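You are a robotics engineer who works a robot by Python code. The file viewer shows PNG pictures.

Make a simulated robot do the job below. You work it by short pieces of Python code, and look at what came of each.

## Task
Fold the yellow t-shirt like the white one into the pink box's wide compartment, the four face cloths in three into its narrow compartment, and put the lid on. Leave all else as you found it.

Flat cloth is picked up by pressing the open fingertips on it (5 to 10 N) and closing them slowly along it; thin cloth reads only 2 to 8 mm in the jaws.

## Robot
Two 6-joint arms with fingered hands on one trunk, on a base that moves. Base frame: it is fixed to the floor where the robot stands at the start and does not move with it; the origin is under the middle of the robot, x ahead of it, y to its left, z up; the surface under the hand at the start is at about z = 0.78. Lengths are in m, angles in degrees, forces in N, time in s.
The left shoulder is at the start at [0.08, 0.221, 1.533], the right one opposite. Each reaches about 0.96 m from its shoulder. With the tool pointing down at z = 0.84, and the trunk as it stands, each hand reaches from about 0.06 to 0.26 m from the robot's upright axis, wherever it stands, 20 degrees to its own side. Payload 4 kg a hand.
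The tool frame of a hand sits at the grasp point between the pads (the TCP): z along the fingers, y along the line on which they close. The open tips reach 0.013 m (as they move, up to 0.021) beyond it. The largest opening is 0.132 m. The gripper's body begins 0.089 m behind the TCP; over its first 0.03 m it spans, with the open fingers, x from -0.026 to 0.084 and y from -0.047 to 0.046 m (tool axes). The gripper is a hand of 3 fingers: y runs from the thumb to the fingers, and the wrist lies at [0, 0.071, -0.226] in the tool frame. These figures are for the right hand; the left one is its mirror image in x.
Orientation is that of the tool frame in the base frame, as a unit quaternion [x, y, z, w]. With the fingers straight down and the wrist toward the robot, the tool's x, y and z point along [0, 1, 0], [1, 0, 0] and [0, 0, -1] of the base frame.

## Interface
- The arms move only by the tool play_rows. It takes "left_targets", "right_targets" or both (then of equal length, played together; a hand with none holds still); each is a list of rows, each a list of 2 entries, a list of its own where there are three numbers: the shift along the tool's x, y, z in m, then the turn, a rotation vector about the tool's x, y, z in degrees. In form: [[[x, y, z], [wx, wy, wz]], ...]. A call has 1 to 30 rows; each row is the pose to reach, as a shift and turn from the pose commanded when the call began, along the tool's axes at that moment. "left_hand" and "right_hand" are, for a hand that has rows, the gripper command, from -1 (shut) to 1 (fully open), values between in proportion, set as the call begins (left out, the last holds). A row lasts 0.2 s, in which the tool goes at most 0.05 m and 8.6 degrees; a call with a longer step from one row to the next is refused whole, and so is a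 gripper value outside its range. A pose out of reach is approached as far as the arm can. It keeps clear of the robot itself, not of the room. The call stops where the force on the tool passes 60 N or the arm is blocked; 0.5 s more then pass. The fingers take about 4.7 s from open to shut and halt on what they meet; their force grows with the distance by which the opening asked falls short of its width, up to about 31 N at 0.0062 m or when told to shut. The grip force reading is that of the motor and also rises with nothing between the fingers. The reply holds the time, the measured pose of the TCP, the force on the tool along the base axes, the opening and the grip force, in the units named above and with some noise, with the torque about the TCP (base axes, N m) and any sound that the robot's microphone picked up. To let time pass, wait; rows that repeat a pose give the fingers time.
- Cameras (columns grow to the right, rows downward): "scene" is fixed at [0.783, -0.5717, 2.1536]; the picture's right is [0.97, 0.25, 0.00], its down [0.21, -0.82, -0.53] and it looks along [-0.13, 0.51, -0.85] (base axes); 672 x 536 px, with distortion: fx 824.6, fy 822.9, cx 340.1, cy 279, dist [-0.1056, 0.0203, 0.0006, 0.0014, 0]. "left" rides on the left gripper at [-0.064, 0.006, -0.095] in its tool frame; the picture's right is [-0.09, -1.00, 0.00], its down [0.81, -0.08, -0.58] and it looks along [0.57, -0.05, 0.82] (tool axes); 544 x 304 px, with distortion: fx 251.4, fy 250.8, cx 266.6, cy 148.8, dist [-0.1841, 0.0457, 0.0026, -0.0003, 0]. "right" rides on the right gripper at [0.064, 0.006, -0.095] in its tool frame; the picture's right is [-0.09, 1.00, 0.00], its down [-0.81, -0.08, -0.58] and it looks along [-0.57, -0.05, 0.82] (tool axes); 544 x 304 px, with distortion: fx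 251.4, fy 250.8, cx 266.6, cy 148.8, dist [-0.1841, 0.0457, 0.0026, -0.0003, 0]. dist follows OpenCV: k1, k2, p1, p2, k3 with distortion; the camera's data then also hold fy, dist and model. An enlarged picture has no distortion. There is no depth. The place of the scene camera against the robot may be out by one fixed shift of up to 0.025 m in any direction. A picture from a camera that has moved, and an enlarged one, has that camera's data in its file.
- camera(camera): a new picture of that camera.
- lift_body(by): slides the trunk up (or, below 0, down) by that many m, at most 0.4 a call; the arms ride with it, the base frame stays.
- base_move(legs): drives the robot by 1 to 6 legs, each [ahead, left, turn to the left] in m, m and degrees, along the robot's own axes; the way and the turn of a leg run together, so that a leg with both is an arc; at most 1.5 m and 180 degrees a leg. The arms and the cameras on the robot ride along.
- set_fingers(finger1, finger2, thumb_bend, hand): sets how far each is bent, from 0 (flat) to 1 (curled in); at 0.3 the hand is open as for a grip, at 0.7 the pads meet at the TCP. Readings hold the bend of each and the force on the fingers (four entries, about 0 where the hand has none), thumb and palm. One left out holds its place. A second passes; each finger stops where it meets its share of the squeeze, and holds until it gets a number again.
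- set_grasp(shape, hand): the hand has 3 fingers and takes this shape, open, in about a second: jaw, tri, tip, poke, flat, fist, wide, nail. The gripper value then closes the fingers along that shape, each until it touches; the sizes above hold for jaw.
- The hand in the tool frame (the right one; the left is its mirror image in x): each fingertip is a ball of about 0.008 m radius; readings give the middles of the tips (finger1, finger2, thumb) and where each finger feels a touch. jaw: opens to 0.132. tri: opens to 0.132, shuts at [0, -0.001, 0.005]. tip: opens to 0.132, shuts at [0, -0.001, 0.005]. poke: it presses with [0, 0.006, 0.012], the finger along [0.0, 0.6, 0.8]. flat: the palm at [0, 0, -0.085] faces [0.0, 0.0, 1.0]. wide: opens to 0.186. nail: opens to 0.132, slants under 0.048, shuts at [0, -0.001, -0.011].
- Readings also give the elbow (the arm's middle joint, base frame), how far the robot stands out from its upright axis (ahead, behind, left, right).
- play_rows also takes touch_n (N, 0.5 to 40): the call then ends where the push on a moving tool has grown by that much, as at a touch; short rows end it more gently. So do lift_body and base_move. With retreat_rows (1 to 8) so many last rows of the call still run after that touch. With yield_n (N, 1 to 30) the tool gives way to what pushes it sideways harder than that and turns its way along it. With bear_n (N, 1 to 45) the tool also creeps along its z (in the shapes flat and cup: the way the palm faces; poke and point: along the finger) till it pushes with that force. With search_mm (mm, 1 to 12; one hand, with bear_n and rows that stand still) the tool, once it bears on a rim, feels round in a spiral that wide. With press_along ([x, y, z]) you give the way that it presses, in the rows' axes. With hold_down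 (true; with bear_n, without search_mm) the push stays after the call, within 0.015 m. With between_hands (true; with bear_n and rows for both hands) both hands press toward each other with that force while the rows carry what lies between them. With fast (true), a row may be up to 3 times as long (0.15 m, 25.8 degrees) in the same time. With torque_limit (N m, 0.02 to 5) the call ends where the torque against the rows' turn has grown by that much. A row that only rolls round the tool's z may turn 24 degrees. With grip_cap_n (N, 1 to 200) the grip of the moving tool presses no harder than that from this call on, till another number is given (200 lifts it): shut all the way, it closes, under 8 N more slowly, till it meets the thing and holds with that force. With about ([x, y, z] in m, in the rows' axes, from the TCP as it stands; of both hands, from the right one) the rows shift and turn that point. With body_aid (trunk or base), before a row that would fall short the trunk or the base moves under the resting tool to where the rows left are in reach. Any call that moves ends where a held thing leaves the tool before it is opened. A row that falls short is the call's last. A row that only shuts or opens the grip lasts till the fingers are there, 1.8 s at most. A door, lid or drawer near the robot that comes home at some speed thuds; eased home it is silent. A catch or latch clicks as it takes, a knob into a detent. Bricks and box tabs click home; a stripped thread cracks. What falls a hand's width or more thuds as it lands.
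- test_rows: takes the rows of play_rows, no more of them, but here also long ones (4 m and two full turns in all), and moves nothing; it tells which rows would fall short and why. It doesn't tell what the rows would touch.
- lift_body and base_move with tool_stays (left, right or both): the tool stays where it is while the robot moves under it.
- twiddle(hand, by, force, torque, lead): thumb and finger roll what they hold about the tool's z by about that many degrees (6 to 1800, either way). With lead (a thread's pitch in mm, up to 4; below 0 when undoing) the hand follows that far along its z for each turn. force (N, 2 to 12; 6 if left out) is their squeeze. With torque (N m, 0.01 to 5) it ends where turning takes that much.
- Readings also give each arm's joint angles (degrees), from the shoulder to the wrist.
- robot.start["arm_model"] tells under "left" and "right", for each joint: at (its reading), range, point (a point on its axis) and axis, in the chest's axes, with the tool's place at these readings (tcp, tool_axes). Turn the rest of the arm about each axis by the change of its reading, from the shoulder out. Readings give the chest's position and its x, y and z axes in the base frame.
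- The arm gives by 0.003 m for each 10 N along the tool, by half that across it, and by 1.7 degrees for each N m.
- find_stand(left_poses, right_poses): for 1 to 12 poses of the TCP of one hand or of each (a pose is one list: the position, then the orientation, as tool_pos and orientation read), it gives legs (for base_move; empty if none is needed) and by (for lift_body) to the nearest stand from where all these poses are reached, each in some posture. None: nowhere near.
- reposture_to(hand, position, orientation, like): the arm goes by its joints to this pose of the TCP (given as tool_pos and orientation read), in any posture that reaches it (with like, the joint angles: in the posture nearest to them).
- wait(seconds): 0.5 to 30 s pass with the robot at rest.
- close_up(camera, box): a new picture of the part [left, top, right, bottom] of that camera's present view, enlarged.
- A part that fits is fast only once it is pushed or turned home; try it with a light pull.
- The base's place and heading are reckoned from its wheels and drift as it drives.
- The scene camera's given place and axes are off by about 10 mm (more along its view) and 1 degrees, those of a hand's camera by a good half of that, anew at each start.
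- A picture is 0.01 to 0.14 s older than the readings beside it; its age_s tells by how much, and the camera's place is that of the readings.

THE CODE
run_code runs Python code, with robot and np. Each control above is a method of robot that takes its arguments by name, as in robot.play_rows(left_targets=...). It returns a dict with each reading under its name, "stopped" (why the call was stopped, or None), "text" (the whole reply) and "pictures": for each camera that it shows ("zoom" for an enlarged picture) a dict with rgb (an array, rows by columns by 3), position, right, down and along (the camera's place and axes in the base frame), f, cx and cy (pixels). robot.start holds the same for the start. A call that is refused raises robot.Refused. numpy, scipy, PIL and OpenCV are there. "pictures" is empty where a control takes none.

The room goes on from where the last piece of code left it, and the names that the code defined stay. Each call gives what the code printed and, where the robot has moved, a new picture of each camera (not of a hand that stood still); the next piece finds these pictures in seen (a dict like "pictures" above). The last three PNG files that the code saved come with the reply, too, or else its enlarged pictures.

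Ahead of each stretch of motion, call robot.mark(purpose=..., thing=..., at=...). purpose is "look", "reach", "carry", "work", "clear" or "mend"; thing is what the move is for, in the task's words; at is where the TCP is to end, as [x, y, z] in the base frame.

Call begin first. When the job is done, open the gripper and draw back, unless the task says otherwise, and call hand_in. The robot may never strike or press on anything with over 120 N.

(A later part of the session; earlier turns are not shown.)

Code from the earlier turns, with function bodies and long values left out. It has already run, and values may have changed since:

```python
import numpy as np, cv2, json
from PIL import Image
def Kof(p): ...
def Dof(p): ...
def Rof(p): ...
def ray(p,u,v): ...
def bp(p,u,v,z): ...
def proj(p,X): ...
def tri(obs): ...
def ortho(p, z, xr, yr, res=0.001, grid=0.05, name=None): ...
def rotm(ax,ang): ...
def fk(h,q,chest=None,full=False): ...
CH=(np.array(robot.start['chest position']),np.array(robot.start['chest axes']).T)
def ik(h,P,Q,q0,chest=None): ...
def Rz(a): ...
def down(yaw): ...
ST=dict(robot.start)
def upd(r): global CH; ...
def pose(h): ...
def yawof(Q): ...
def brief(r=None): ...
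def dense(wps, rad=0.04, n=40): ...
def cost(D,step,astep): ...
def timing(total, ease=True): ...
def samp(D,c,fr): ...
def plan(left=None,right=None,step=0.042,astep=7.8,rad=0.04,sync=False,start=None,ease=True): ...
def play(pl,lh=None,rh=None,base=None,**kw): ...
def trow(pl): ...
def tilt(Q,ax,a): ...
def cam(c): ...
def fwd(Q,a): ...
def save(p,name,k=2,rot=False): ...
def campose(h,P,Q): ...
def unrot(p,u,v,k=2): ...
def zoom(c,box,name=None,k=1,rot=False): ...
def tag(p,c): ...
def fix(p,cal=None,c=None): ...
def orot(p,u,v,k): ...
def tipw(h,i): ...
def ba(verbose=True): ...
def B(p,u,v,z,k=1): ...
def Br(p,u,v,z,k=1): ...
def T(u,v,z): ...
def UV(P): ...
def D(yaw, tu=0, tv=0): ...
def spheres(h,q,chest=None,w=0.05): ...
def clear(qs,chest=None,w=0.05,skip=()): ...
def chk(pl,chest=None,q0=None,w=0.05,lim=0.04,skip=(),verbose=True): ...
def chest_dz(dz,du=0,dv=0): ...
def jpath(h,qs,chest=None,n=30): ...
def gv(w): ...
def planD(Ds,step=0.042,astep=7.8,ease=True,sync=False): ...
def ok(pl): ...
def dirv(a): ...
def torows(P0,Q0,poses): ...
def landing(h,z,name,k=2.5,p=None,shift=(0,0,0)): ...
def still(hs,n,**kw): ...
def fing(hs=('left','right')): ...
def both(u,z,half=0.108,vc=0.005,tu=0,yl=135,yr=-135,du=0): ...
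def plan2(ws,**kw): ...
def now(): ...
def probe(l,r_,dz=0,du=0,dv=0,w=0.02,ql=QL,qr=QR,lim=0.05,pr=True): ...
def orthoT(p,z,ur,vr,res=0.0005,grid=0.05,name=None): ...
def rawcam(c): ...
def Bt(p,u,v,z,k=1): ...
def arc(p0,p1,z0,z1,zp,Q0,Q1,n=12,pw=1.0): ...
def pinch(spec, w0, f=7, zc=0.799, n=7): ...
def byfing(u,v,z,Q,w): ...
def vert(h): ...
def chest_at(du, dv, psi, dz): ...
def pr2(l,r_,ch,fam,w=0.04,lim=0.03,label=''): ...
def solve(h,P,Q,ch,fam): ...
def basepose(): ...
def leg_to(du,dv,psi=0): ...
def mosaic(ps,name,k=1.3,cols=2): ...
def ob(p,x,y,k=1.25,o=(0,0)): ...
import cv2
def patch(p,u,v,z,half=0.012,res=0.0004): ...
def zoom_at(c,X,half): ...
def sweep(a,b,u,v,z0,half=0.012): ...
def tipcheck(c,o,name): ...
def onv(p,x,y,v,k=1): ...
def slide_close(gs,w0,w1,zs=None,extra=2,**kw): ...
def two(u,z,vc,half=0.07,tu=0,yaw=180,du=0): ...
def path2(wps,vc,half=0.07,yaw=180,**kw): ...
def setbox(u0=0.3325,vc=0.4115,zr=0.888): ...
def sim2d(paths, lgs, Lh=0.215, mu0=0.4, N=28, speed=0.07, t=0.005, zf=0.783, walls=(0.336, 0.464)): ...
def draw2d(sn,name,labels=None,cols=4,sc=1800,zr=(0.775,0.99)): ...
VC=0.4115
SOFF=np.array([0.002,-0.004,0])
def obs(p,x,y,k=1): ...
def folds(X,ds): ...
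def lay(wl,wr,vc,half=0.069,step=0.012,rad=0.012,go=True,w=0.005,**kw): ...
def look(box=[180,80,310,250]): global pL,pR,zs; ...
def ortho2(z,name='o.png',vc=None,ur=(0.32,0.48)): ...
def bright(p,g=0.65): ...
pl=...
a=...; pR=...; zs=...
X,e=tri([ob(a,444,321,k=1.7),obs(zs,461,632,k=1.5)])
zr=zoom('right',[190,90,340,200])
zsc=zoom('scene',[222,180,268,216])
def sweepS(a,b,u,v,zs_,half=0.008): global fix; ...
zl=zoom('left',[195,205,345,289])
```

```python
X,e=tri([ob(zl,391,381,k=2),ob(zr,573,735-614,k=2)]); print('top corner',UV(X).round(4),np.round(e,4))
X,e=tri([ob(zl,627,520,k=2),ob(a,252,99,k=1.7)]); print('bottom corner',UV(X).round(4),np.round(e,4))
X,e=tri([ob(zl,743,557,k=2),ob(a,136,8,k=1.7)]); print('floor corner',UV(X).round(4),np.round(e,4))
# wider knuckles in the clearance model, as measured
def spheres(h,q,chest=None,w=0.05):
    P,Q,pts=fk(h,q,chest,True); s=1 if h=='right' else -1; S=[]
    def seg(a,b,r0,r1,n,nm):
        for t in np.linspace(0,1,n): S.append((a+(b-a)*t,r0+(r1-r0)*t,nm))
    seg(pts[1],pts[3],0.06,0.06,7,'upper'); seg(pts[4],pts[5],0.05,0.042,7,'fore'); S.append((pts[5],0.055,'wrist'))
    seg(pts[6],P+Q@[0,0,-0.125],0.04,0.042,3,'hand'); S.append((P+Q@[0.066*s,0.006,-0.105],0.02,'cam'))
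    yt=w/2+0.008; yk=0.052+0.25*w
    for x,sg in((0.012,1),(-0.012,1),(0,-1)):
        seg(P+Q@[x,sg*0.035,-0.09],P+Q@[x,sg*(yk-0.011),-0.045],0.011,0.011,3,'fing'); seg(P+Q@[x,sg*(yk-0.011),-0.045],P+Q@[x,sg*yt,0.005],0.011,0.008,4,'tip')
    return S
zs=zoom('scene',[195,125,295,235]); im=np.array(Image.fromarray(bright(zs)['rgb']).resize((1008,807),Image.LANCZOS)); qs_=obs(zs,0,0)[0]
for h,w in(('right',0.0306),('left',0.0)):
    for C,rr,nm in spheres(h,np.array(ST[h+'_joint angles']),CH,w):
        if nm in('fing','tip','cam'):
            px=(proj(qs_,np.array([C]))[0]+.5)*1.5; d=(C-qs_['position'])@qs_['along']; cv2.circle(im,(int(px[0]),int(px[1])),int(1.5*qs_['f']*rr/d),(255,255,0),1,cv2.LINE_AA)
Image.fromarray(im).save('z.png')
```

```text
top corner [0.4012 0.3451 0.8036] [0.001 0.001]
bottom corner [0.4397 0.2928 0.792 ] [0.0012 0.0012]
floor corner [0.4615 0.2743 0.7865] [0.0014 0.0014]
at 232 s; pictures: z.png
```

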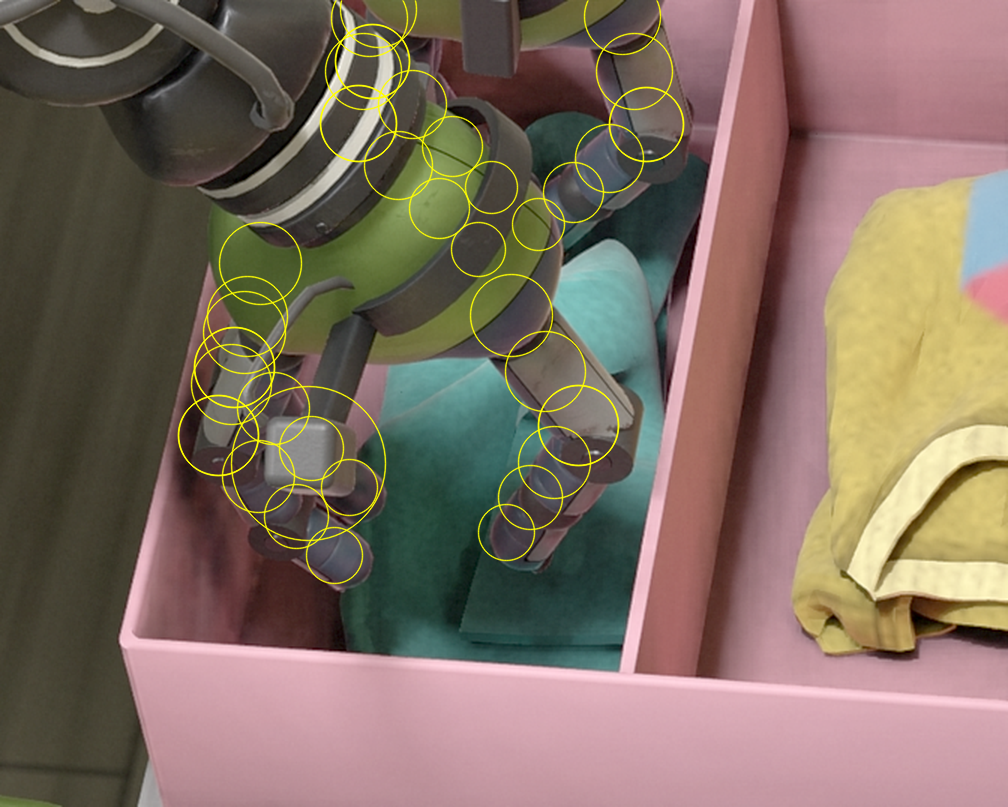

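```python
SOFF=np.array([-0.001,-0.004,0]); setbox(0.3308,0.4125)
Qg=D(180,22)
W=[(T(0.415,0.364,0.838),D(180,16)),(T(0.4245,0.368,0.8165),Qg),(T(0.417,0.345,0.8155),Qg)]
pl=plan(right=W,step=0.008,rad=0.004)
chk(pl,w=0.004,lim=0.02)
pl2=plan(right=[(T(0.408,0.32,0.815),Qg)],step=0.008,start={'right':W[-1]}); chk(pl2,w=0.004,lim=0.02)
print(ok(pl))
```

```text
right rows 11 err 0.0000@1 dq 10 end [-37. -15.  83. -72. -33. -92.] min [ -40.  -15.   82.  -72.  -47. -137.] max [-30. -12.  94. -28. -33. -92.]
  close: {'l:bL': (0.017, 'cam', 0), 'l:bN': (0.014, 'fing', 0), 'l:bD': (0.007, 'fing', 10), 'r:bN': (0.005, 'fing', 10), 'r:bD': (0.005, 'fing', 6), 'r:bR': (0.003, 'cam', 10)}
right rows 5 err 0.0000@3 dq 1 end [-33. -18.  85. -73. -30. -93.] min [-36. -18.  84. -73. -33. -93.] max [-33. -16.  85. -72. -30. -92.]
  close: {'l:bL': (0.017, 'cam', 0), 'l:bN': (0.014, 'fing', 0), 'l:bD': (0.007, 'fing', 4), 'r:bR': (0.002, 'cam', 1), 'r:bN': (-0.004, 'fing', 4), 'r:bD': (0.013, 'fing', 0)}
True
at 232 s; pictures: scene
```

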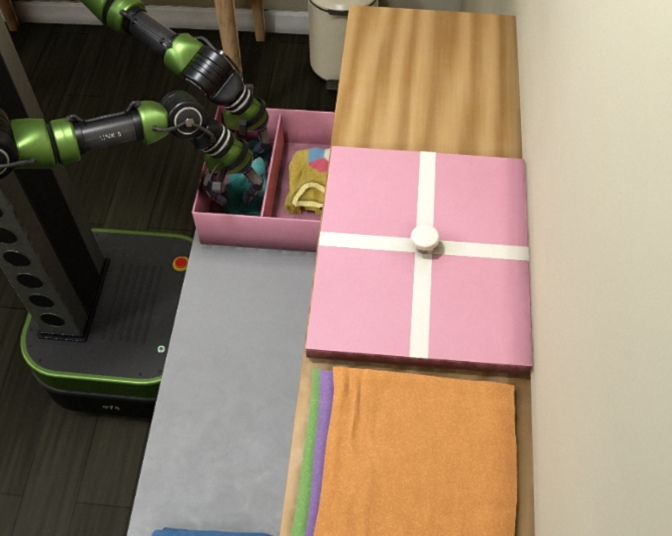

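```python
W=[(T(0.412,0.364,0.838),D(180,14)),(T(0.4235,0.368,0.8165),D(180,21)),(T(0.415,0.345,0.8155),D(180,16))]
pl=plan(right=W,step=0.008,rad=0.004); pl['right']=[pose('right')]+pl['right']
chk(pl,w=0.006,lim=0.012)
robot.mark(purpose='mend',thing='face cloth',at=list(T(0.408,0.32,0.815)))
if ok(pl):
    r=play(pl,rh=gv(0.006)); brief(r); fing(['right'])
    pL=rawcam('left'); pR=rawcam('right')
    a=zoom('right',[110,0,450,220]); c=zoom('left',[170,180,390,304]); mosaic([bright(x,0.55) for x in(a,c)],'m.png',1.8,1)
```

```text
right rows 12 err 0.0000@7 dq 9 end [ -34.  -14.   85.  -57.  -34. -108.] min [ -39.  -14.   82.  -68.  -49. -140.] max [-29. -12.  94. -24. -34. -95.]
  close: {'l:bD': (0.006, 'fing', 0), 'r:bD': (0.004, 'fing', 7), 'r:bR': (0.007, 'cam', 11), 'r:bN': (0.011, 'fing', 10)}
t 235.4 stopped None
  left [0.3301, 0.535, 0.8201] yaw -172.3 z [-0.07 -0.01 -1.  ] F [-0.1, -0.2, -0.4] w 0.0 gf 31.0 q [-30.5, -7.9, 0.0, 86.2, -23.3, -48.6, -138.6]
  right [0.3635, 0.3998, 0.8156] yaw -171.9 z [ 0.28  0.04 -0.96] F [0.2, 0.3, -0.2] w 0.0053 gf 0.0 q [-34.4, -14.6, 0.0, 85.4, -57.4, -33.6, -107.0]
   right tips [[0.0122, 0.0108, 0.005], [-0.0119, 0.01, 0.0041], [0.0002, -0.0121, 0.0042]] ff [0.0, 0.1, 0.0, 0.1, 0.0, 0.0]
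cell 979 552
at 235 s; pictures: scene, right, m.png
```

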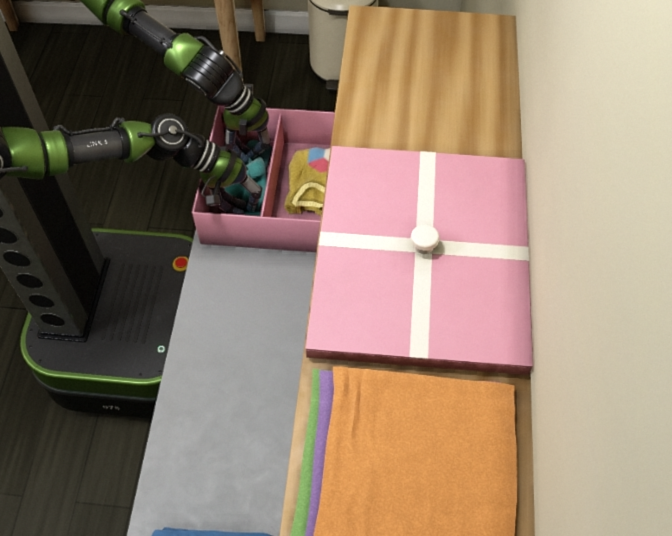

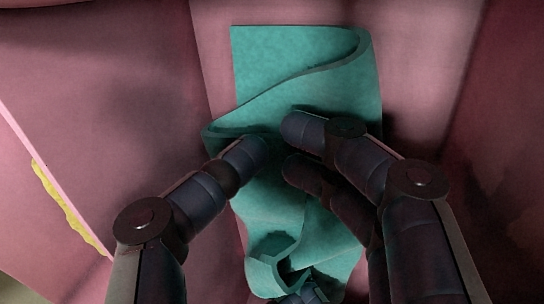

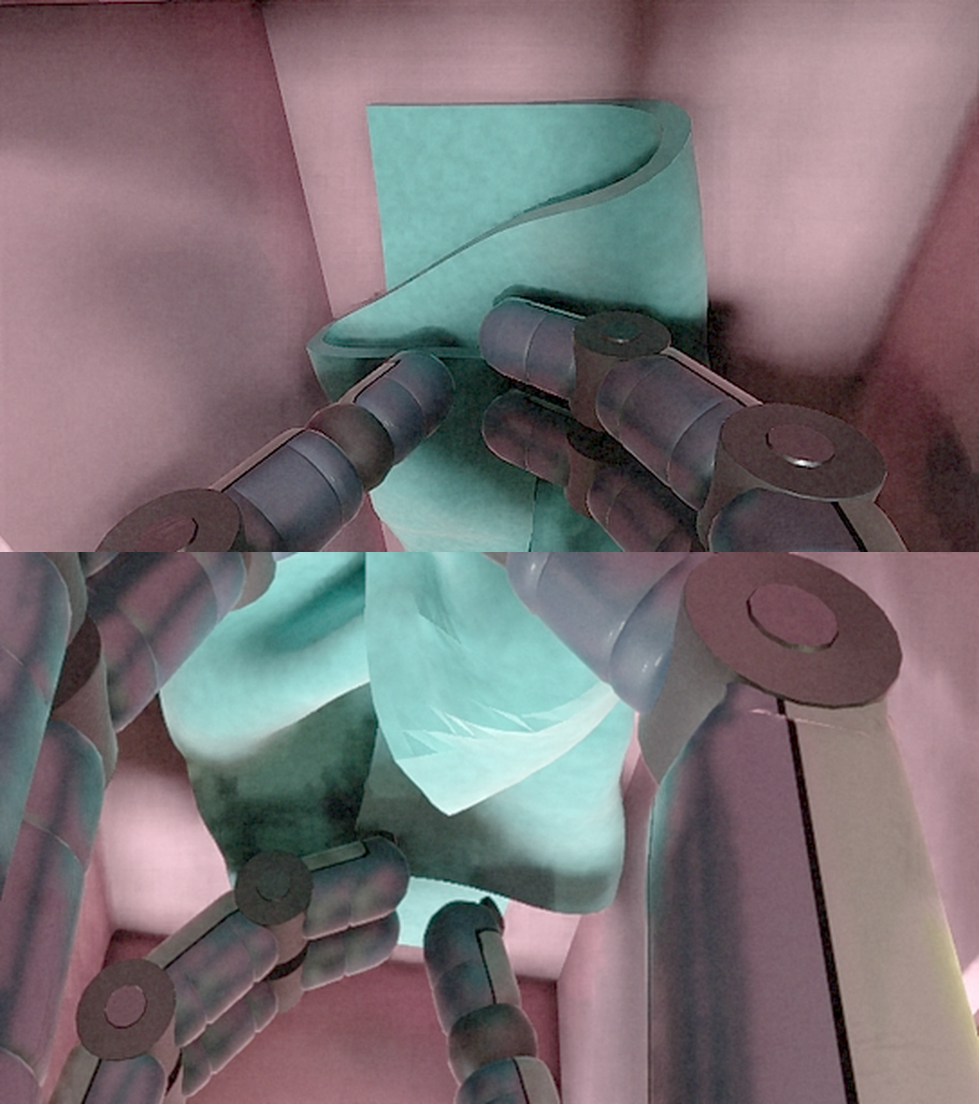

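```python
W=[(T(0.419,0.356,0.826),D(180,19)),(T(0.4235,0.373,0.824),D(180,21)),(T(0.4235,0.374,0.8112),D(180,21)),(T(0.417,0.350,0.8105),D(180,17))]
pl=plan(right=W,step=0.008,rad=0.003)
chk(pl,w=0.006,lim=0.012)
if ok(pl):
    r=play(pl); brief(r); fing(['right'])
    pL=rawcam('left'); pR=rawcam('right')
    a=zoom('right',[110,0,450,220]); c=zoom('left',[170,180,390,304]); mosaic([bright(x,0.55) for x in(a,c)],'m.png',1.8,1)
```

```text
right rows 11 err 0.0000@8 dq 3 end [ -35.  -14.   83.  -61.  -34. -103.] min [ -40.  -14.   80.  -69.  -37. -106.] max [-35. -12.  86. -58. -34. -93.]
  close: {'l:bD': (0.005, 'fing', 0), 'r:bR': (0.004, 'cam', 10), 'r:bN': (0.011, 'fing', 10), 'r:bD': (0.004, 'fing', 6)}
t 237.9 stopped None
  left [0.3301, 0.5351, 0.8201] yaw -172.3 z [-0.07 -0.01 -1.  ] F [-0.1, -0.2, -0.5] w 0.0 gf 30.7 q [-30.5, -7.9, 0.0, 86.2, -23.3, -48.6, -138.6]
  right [0.3639, 0.4047, 0.8108] yaw -172.0 z [ 0.29  0.04 -0.96] F [1.8, 0.7, 2.3] w 0.0046 gf 0.0 q [-35.4, -13.9, 0.0, 83.6, -60.1, -33.7, -103.5]
   right tips [[0.0113, 0.0102, 0.0052], [-0.0119, 0.01, 0.0041], [0.0002, -0.0121, 0.0042]] ff [0.0, 0.1, 0.1, 0.0, 0.1, 0.1]
cell 979 552
at 238 s; pictures: scene, right, m.png
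```

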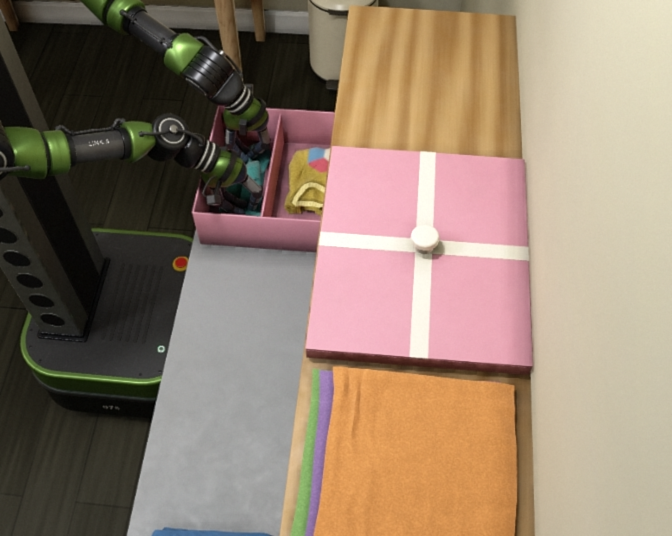

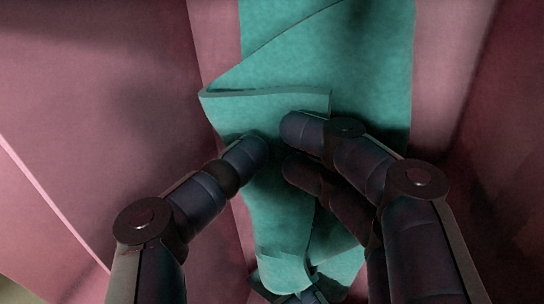

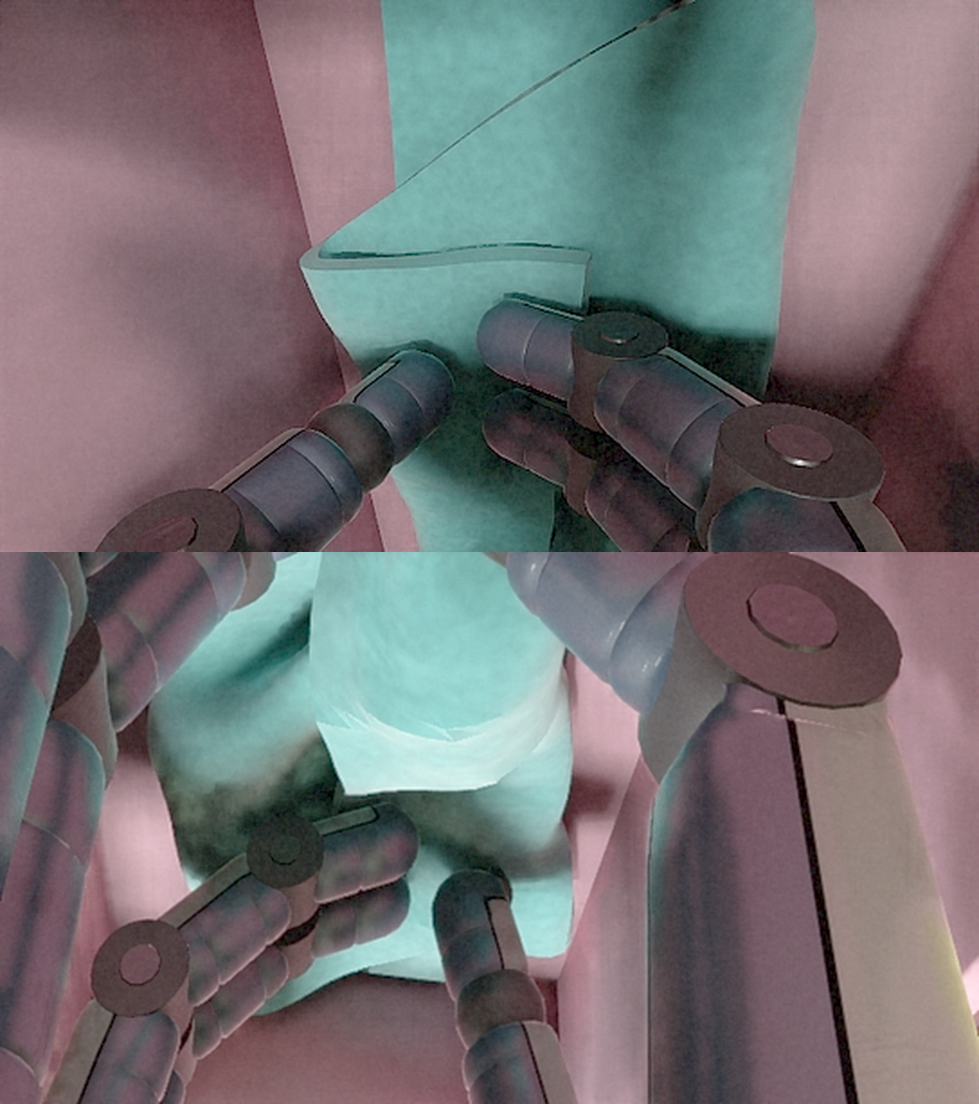

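```python
W=[(T(0.414,0.350,0.825),D(180,14)),(T(0.400,0.356,0.845),D(180,3))]
pl=plan(right=W,step=0.010,rad=0.005)
chk(pl,w=0.03,lim=0.012)
robot.mark(purpose='mend',thing='face cloth',at=list(T(0.40,0.36,0.812)))
if ok(pl):
    r=play(pl,rh=gv(0.034)); brief(r); fing(['right'])
    pL=rawcam('left'); pR=rawcam('right')
    a=zoom('right',[110,0,450,220]); c=zoom('left',[170,180,390,304]); mosaic([bright(x,0.55) for x in(a,c)],'m.png',1.8,1); ortho2(0.80)
```

```text
right rows 6 err 0.0000@3 dq 8 end [ -32.  -12.   93.  -30.  -46. -134.] min [ -35.  -14.   85.  -57.  -46. -134.] max [ -32.  -12.   93.  -30.  -34. -107.]
  close: {'l:bN': (0.009, 'fing', 5), 'l:bD': (-0.001, 'fing', 0), 'r:bR': (0.008, 'cam', 0), 'r:bN': (0.003, 'fing', 5), 'r:bD': (0.001, 'fing', 1)}
t 239.6 stopped None
  left [0.3302, 0.535, 0.82] yaw -172.3 z [-0.07 -0.01 -1.  ] F [-0.2, -0.8, -0.3] w 0.0 gf 31.0 q [-30.5, -7.9, 0.0, 86.2, -23.3, -48.6, -138.6]
  right [0.3468, 0.4075, 0.8449] yaw -172.0 z [ 0.06  0.01 -1.  ] F [0.1, 0.2, -0.7] w 0.0343 gf 0.1 q [-32.6, -12.8, 0.0, 93.4, -30.7, -46.4, -133.0]
   right tips [[0.013, 0.0261, 0.0049], [-0.0119, 0.0262, 0.0052], [0.0003, -0.0269, 0.0042]] ff [0.0, 0.0, 0.1, 0.0, 0.0, 0.0]
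cell 979 552
at 240 s; pictures: scene, right, m.png, o.png
```

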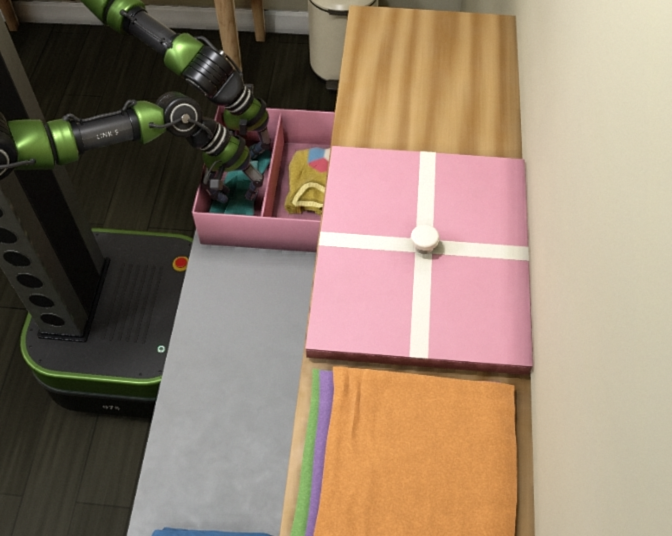

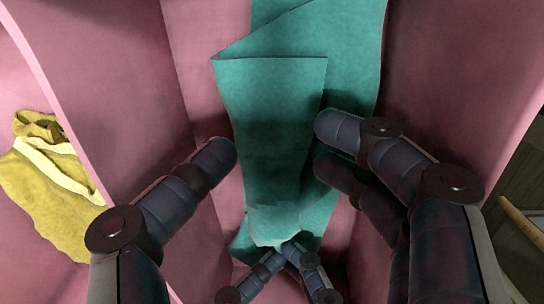

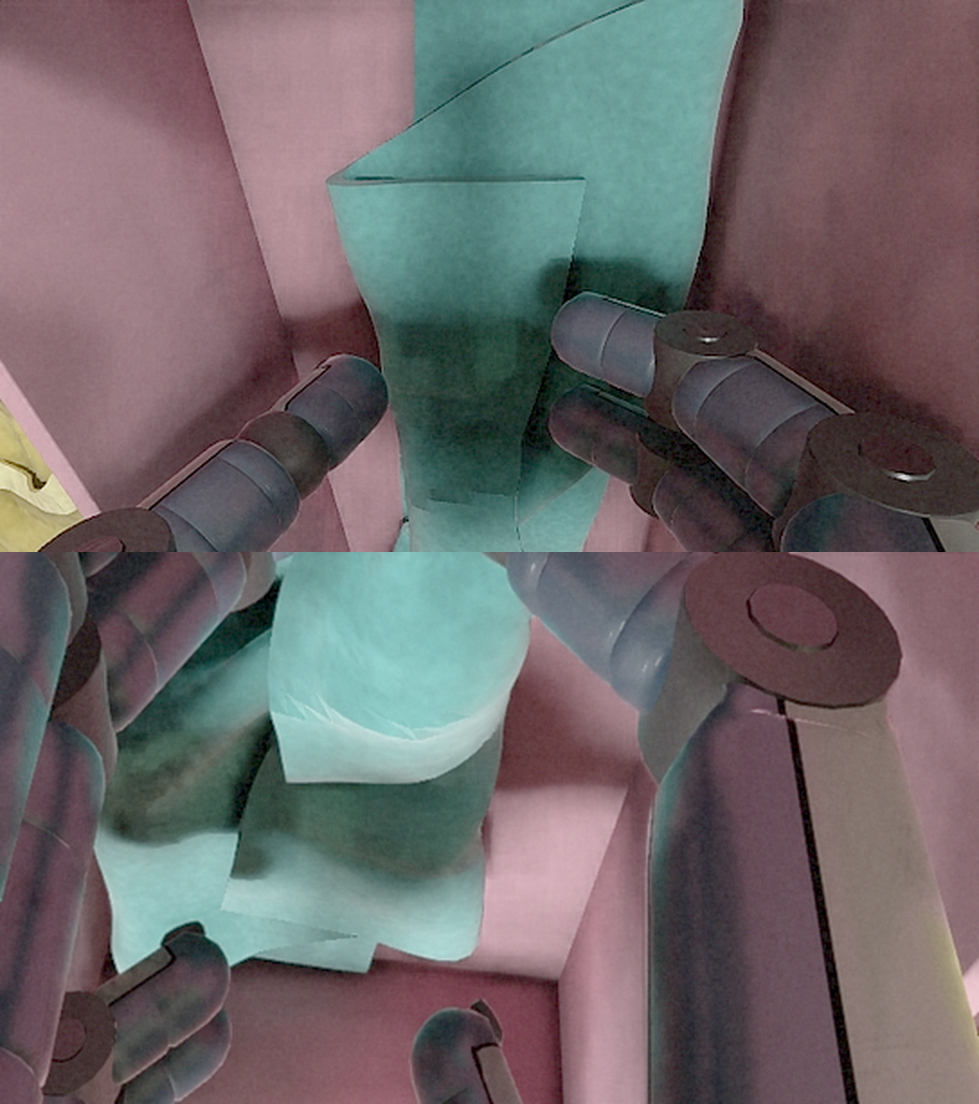

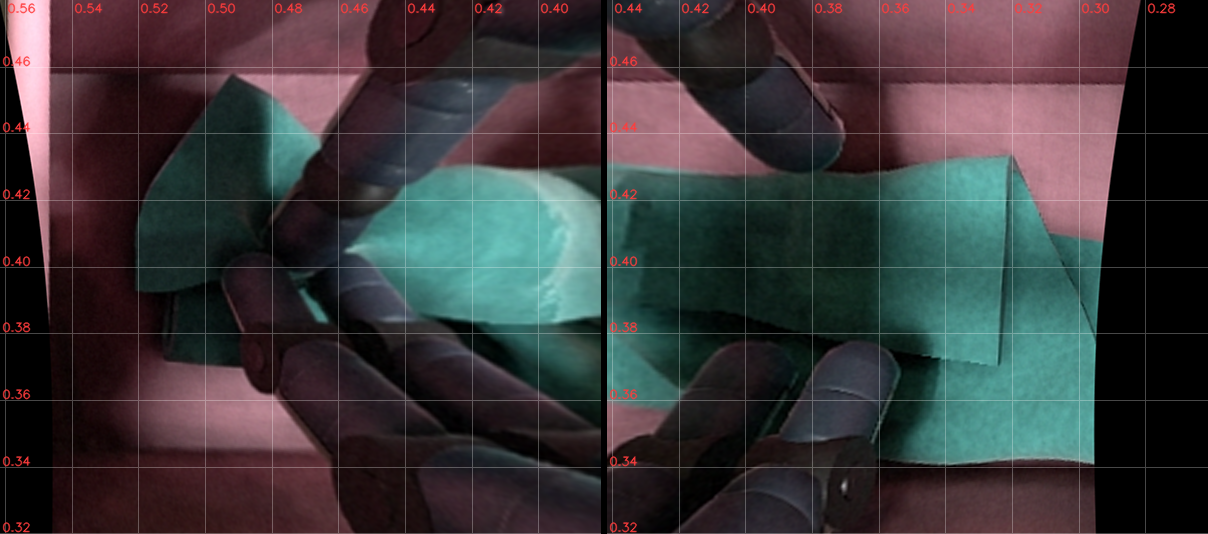

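```python
zr=zoom('right',[200,40,400,153]); zl=zoom('left',[185,215,320,291])
X,e=tri([ob(c,220,911-552,k=1.8),ob(a,586,179,k=1.8)]); print('top corner',UV(X).round(4),np.round(e,4))
def sweep2(a,b,u,v,z0=0.785,z1=0.825,half=0.007):
    best=(-1,)
    for z_ in np.arange(z0,z1,0.0005):
        A=patch(a,u,v,z_,half)
        for du in np.arange(-0.003,0.0031,0.001):
            c_=(A*patch(b,u+du,v,z_,half)).mean()
            if c_>best[0]: best=(c_,z_,du)
    return np.round(best,4)
for u,v in ((0.36,0.335),(0.358,0.345),(0.39,0.34),(0.39,0.355),(0.415,0.345),(0.415,0.36)):
    print(u,v,sweep2(zr,zl,u,v))
mosaic([bright(zr,0.55),bright(zl,0.55)],'m.png',2,1)
```

```text
top corner [0.3715 0.3232 0.8037] [0.0007 0.0007]
0.36 0.335 [0.593 0.803 0.001]
0.358 0.345 [ 0.5098  0.801  -0.003 ]
0.39 0.34 [0.9432 0.805  0.002 ]
0.39 0.355 [0.7855 0.8045 0.002 ]
0.415 0.345 [0.9142 0.8085 0.002 ]
0.415 0.36 [0.7841 0.809  0.002 ]
cell 1088 614
at 240 s; pictures: m.png
```

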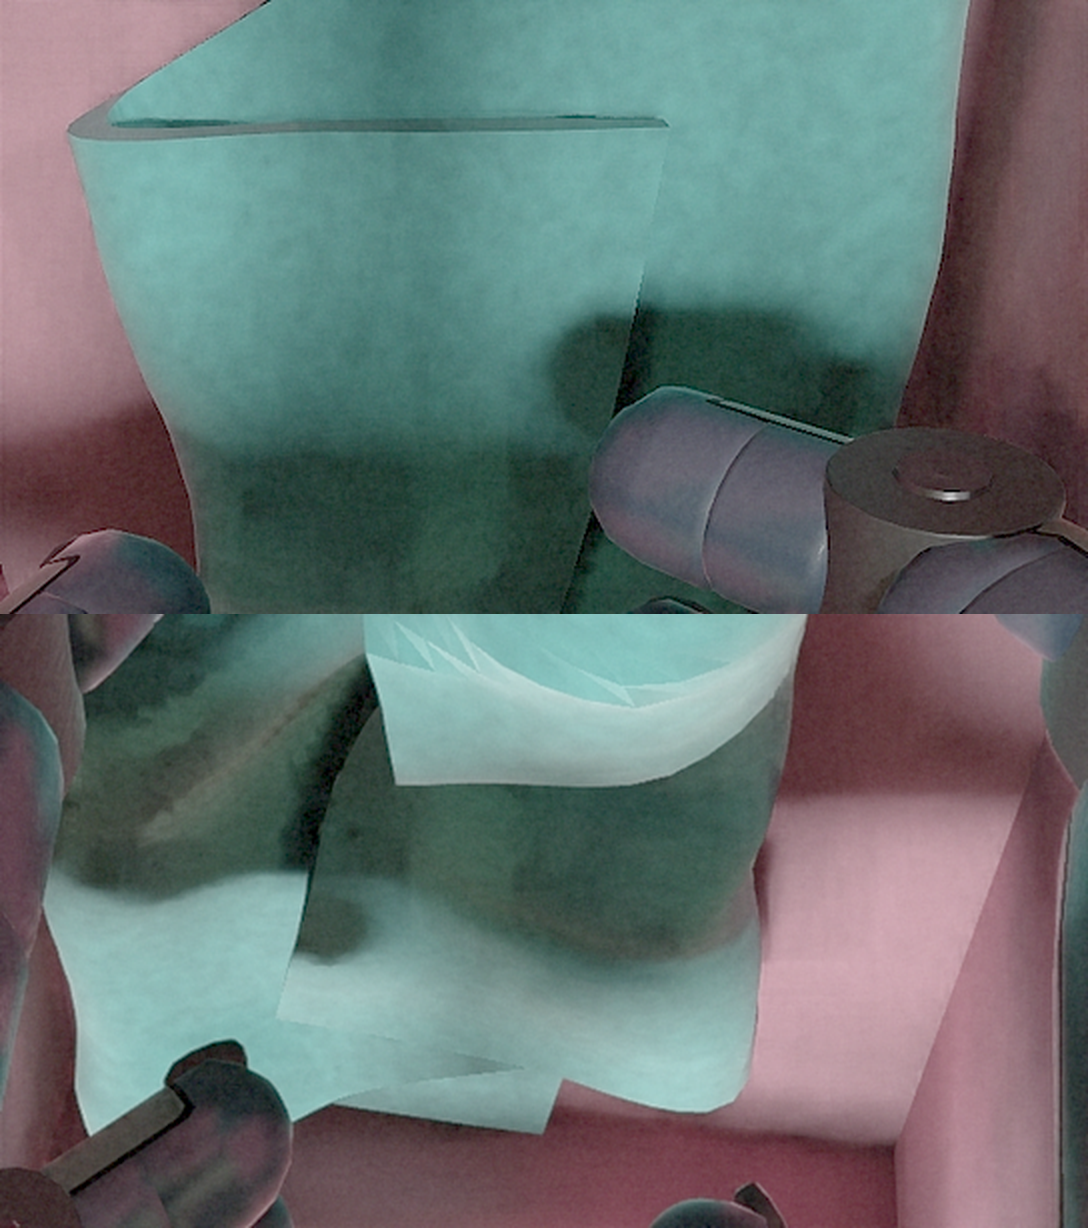

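```python
g=(T(0.3945,0.350,0.809),D(180,-2.5))
pl=plan(right=[(T(0.3945,0.350,0.828),D(180,-2)),g],step=0.009,rad=0.008)
chk(pl,w=0.034,lim=0.012)
if ok(pl):
    r=play(pl); print(r['right_contact_force'])
    a=zoom('right',[160,50,400,185]); c=zoom('left',[170,180,390,304])
    g2=(T(0.4075,0.350,0.8095),D(180,1.5))
    pl={'right':samp(dense([g,g2]),cost(dense([g,g2]),1,1e9),np.minimum(1,np.arange(1,9)/6))}
    chk(pl,w=0.0,lim=0.012)
    r=play(pl,rh=-1,grip_cap_n=12); brief(r); fing(['right'])
    a2=zoom('right',[160,50,400,185]); c2=zoom('left',[170,180,390,304]); mosaic([bright(x,0.55) for x in(a,c,a2,c2)],'m.png',1.25)
```

```text
right rows 6 err 0.0000@5 dq 2 end [ -30.   -9.   85.  -25.  -45. -138.] min [ -32.  -12.   85.  -29.  -47. -139.] max [ -30.   -9.   92.  -24.  -45. -135.]
  close: {'l:bN': (0.008, 'fing', 5), 'l:bD': (-0.002, 'fing', 0), 'r:bN': (0.001, 'fing', 1), 'r:bD': (0.005, 'fing', 5), 'r:bR': (0.008, 'cam', 5)}
[0.5, -0.6, 0.9]
right rows 8 err 0.0000@5 dq 1 end [ -30.  -10.   85.  -30.  -42. -134.] min [ -30.  -10.   85.  -30.  -44. -137.] max [ -30.   -9.   85.  -26.  -42. -134.]
  close: {'l:bD': (0.007, 'fing', 0), 'r:bR': (0.008, 'cam', 0), 'r:bN': (0.011, 'fing', 0), 'r:bD': (0.003, 'fing', 5)}
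t 243.2 stopped None
  left [0.3302, 0.535, 0.8201] yaw -172.3 z [-0.07 -0.01 -1.  ] F [-0.4, -0.5, -0.2] w 0.0 gf 31.5 q [-30.5, -7.9, 0.0, 86.2, -23.3, -48.6, -138.6]
  right [0.3547, 0.4034, 0.8093] yaw -172.1 z [ 0.02  0.   -1.  ] F [0.4, 0.4, 1.6] w 0.0 gf 12.2 q [-30.2, -9.7, 0.0, 84.9, -29.7, -41.8, -133.6]
   right tips [[0.0126, 0.0101, 0.006], [-0.0122, 0.0094, 0.0061], [0.0003, -0.0071, 0.0051]] ff [0.0, 0.0, 0.1, 0.1, 0.0, 0.1]
cell 680 383
at 243 s; pictures: scene, right, m.png
```

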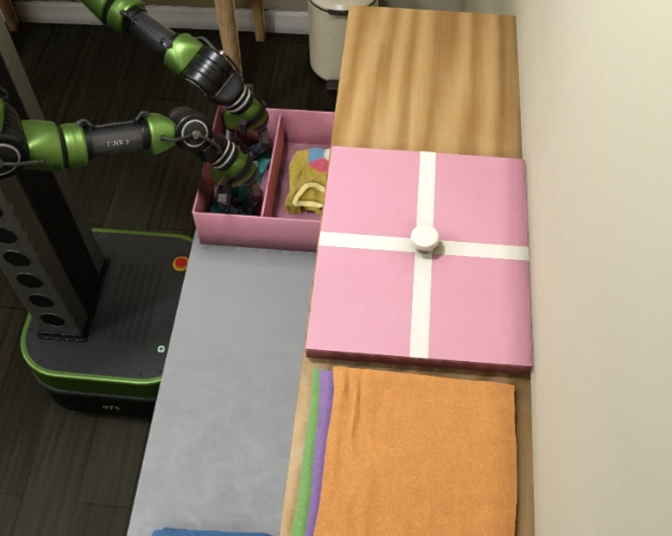

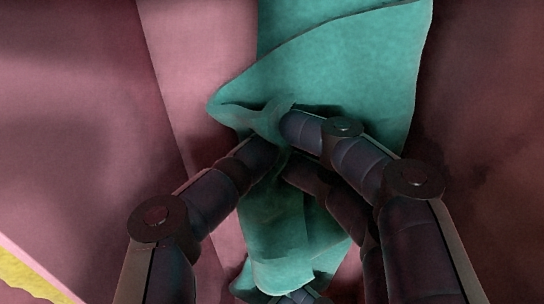

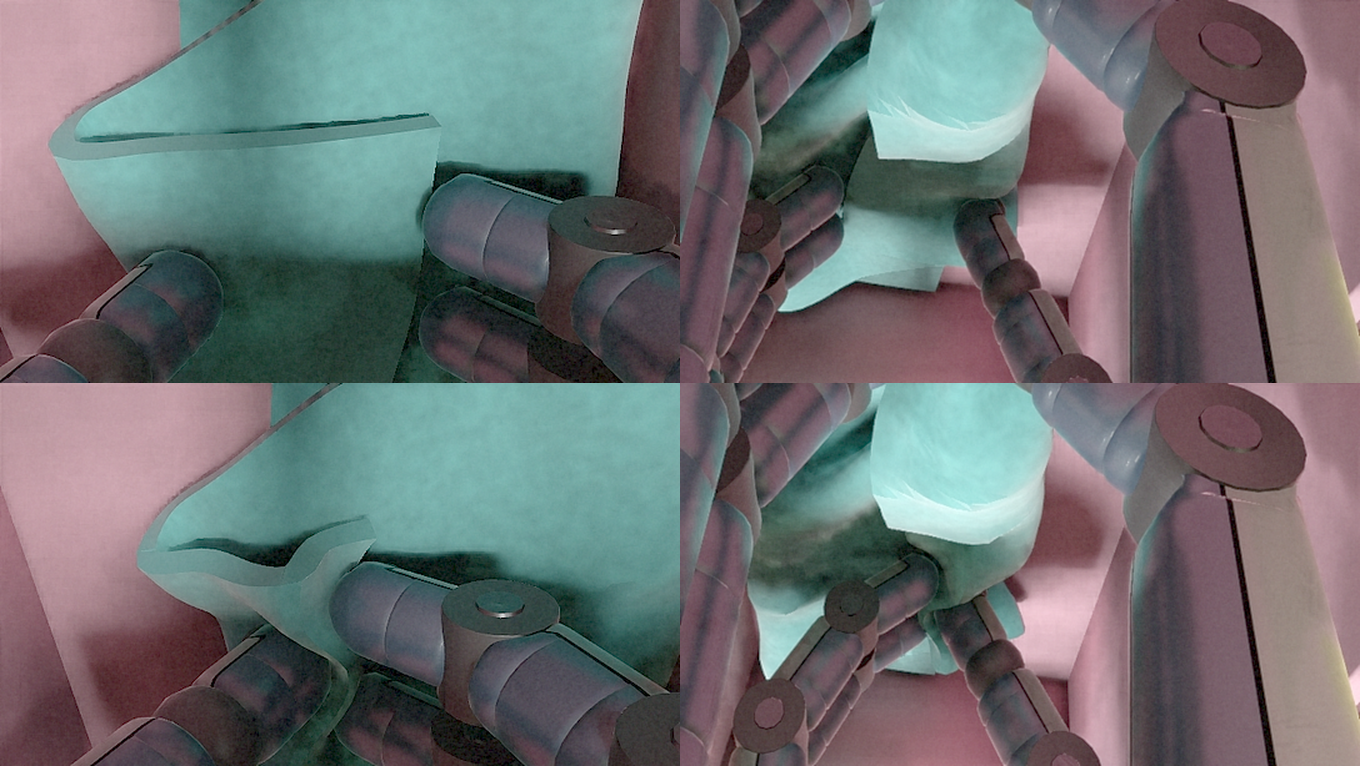

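```python
VC=0.4125
pl=plan(left=[(T(0.401,VC+0.071,0.88),D(180)),(T(0.425,VC+0.071,1.025),D(180))],right=[(T(0.402,VC-0.083,0.88),D(180)),(T(0.425,VC-0.088,1.025),D(180))],sync=True,step=0.02,rad=0.02)
chk(pl,w=0.0,lim=0.012)
robot.mark(purpose='mend',thing='face cloth',at=list(T(0.425,VC,1.025)))
if ok(pl):
    r=play(pl); brief(r); fing()
    look([175,50,325,250])
```

```text
left rows 13 err 0.0000@10 dq 3 end [ -30.   -7.  119.  -19.  -77. -152.] min [ -32.  -12.   88.  -25.  -77. -152.] max [ -30.   -7.  119.  -19.  -49. -139.]
right rows 13 err 0.0000@10 dq 4 end [ -24.  -10.  122.  -15.  -75. -158.] min [ -30.  -14.   87.  -28.  -75. -158.] max [ -24.  -10.  122.  -15.  -43. -136.]
  close: {'l:bD': (0.006, 'fing', 0), 'r:bD': (0.004, 'fing', 0)}
t 246.4 stopped None
  left [0.3534, 0.5376, 1.0245] yaw -171.8 z [-0.  0. -1.] F [-0.4, -1.3, -0.8] w 0.0 gf 30.8 q [-30.1, -7.3, 0.0, 119.5, -19.6, -77.3, -151.2]
  right [0.3757, 0.3809, 1.025] yaw -171.7 z [ 0.  0. -1.] F [0.3, 1.7, -0.9] w 0.0 gf 11.4 q [-23.9, -10.0, 0.0, 122.0, -15.3, -74.8, -157.7]
   left tips [[-0.012, 0.0036, 0.0064], [0.0122, 0.0044, 0.0055], [0.0001, -0.007, 0.0037]] ff [0.1, 0.0, 0.1, 0.1, 0.0, 0.0]
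   right tips [[0.0126, 0.0101, 0.006], [-0.0122, 0.0094, 0.0061], [0.0003, -0.0071, 0.0051]] ff [0.0, 0.0, 0.0, 0.0, 0.0, 0.1]
cell 979 552
at 248 s; pictures: scene, right, left, m.png, z.png
```

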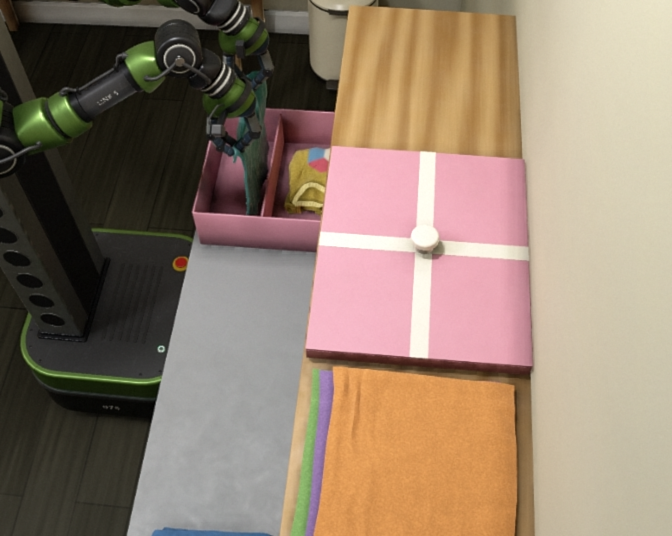

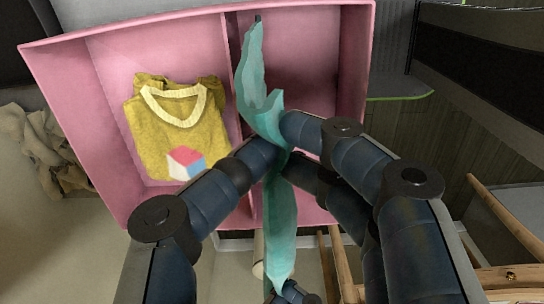

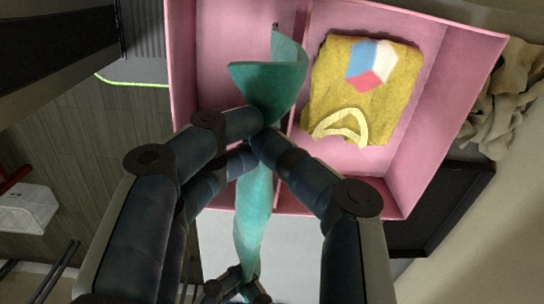

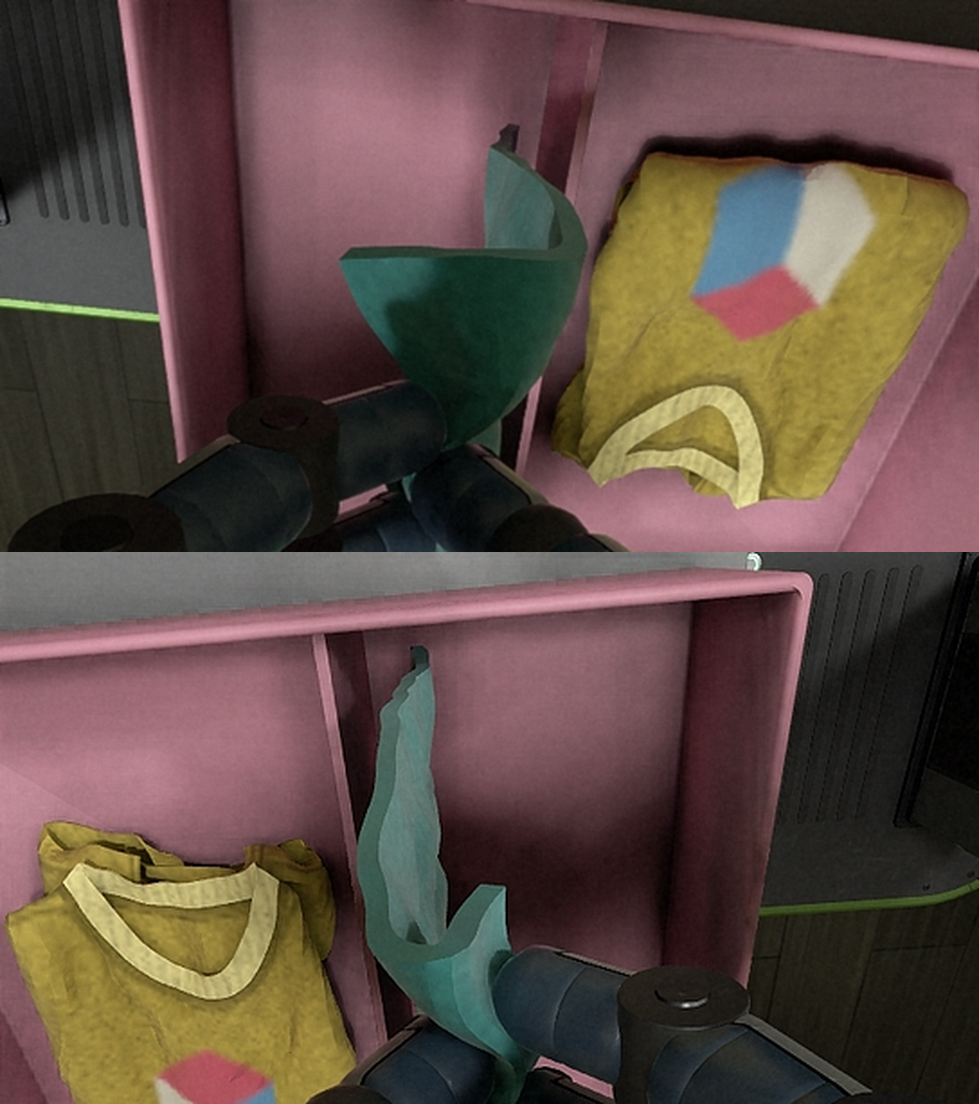

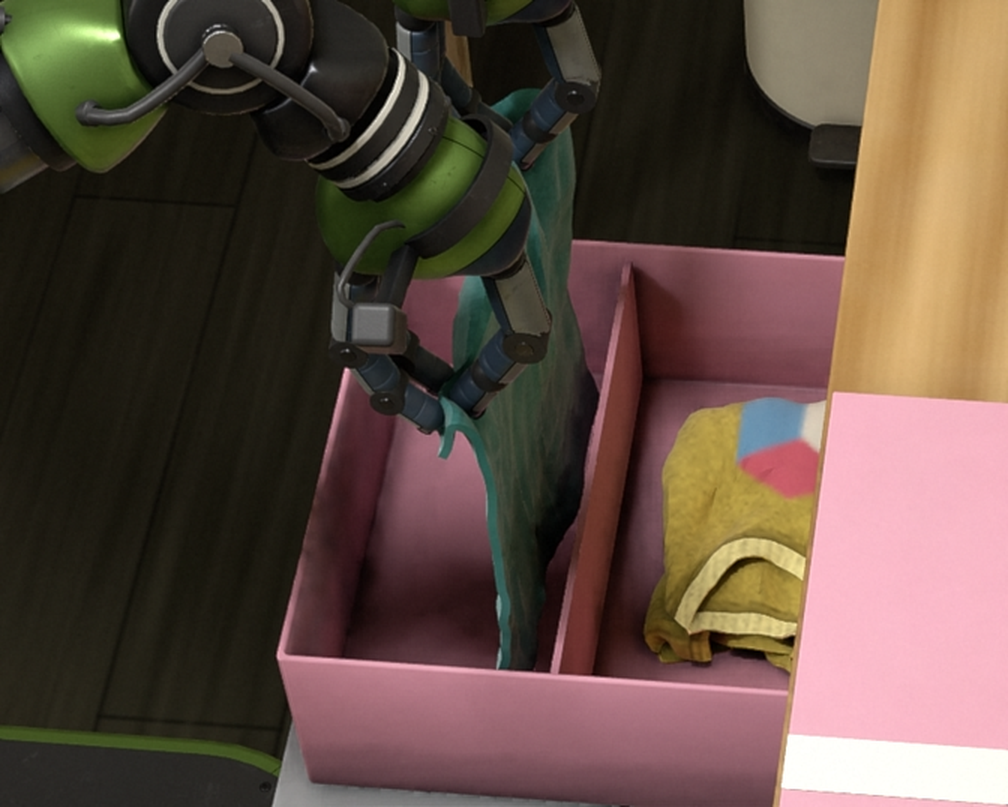

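```python
print('L',Bt(pL,276,24,0.808).round(4),'R',Bt(pR,258,17,0.808).round(4))
def zpath(dz=0.0,du=0.0):
    P=[(0.430,1.012,0),(0.429,0.998,0),(0.40,0.985,0),(0.37,0.951,0),(0.36,0.922,0),(0.395,0.911,8),(0.433,0.895,16),(0.431,0.867,24),(0.412,0.845,10),(0.401,0.821,-4)]
    return [(u+du,z+dz,t) for u,z,t in P]
def lay2(wl,wr,vl,vr,step=0.013,rad=0.012,go=True,w=0.0,**kw):
    Ls=[(T(a[0],vl,a[1]),D(180,a[2])) for a in wl]; Rs=[(T(a[0],vr,a[1]),D(180,a[2])) for a in wr]
    pl=plan(left=Ls,right=Rs,sync=True,step=step,rad=rad,**kw); chk(pl,w=w,lim=0.012)
    if go and ok(pl):
        r=play(pl); print('t',r['time_s'],r['stopped'],[(UV(pose(h)[0]).round(3).tolist(),r[h+'_contact_force'],r[h+'_gripper_width']) for h in('left','right')])
    return pl
pl=lay2(zpath(),zpath(du=-0.001),VC+0.0705,VC-0.087,go=False); print(ok(pl))
```

```text
L [0.4405 0.5117 0.808 ] R [0.4358 0.2879 0.808 ]
left rows 24 err 0.0000@22 dq 11 end [ -31.   -8.   86.  -24.  -49. -138.] min [ -39.  -17.   86.  -63.  -76. -151.] max [ -29.   -7.  118.  -19.  -39. -103.]
right rows 24 err 0.0000@22 dq 13 end [ -25.  -10.   88.  -19.  -46. -146.] min [ -32.  -20.   88.  -61.  -74. -157.] max [ -24.  -10.  121.  -15.  -32. -107.]
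  close: {'l:bD': (0.006, 'fing', 23), 'r:bD': (0.007, 'fing', 23)}
True
at 250 s; pictures: scene
```

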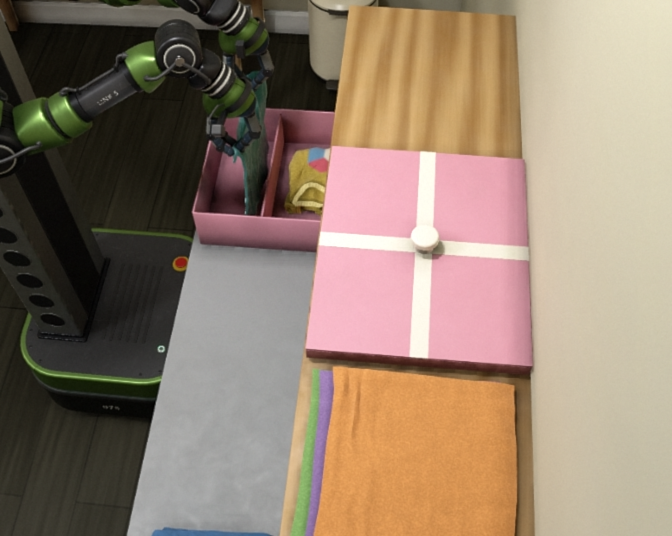

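```python
wl=zpath(); wr=zpath(dz=-0.009); wr[6]=(0.430,0.887,16); wr[7]=(0.429,0.859,24); wr[8]=(0.411,0.838,11); wr[9]=(0.403,0.819,-2)
robot.mark(purpose='work',thing='face cloth',at=list(T(0.401,VC,0.82)))
pl=lay2(wl,wr,VC+0.0705,VC-0.087,step=0.012)
pL=rawcam('left'); pR=rawcam('right')
a=zoom('right',[120,0,430,190]); c=zoom('left',[120,0,430,190]); mosaic([bright(x,0.55) for x in(a,c)],'m.png',1.8,1); ortho2(0.80)
```

```text
left rows 27 err 0.0000@22 dq 10 end [ -31.   -8.   86.  -24.  -49. -138.] min [ -38.  -17.   86.  -61.  -77. -151.] max [ -29.   -7.  119.  -19.  -39. -105.]
right rows 27 err 0.0000@22 dq 12 end [ -25.  -11.   88.  -22.  -44. -144.] min [ -31.  -20.   88.  -61.  -74. -158.] max [ -24.  -10.  121.  -15.  -32. -108.]
  close: {'r:bD': (0.005, 'fing', 26), 'l:bD': (0.006, 'fing', 26)}
t 256.4 None [([0.402, 0.483, 0.821], [-0.1, -0.8, -0.2], 0.0), ([0.403, 0.326, 0.819], [-0.5, 1.5, -0.4], 0.0)]
cell 979 552
at 256 s; pictures: scene, right, left, m.png, o.png
```

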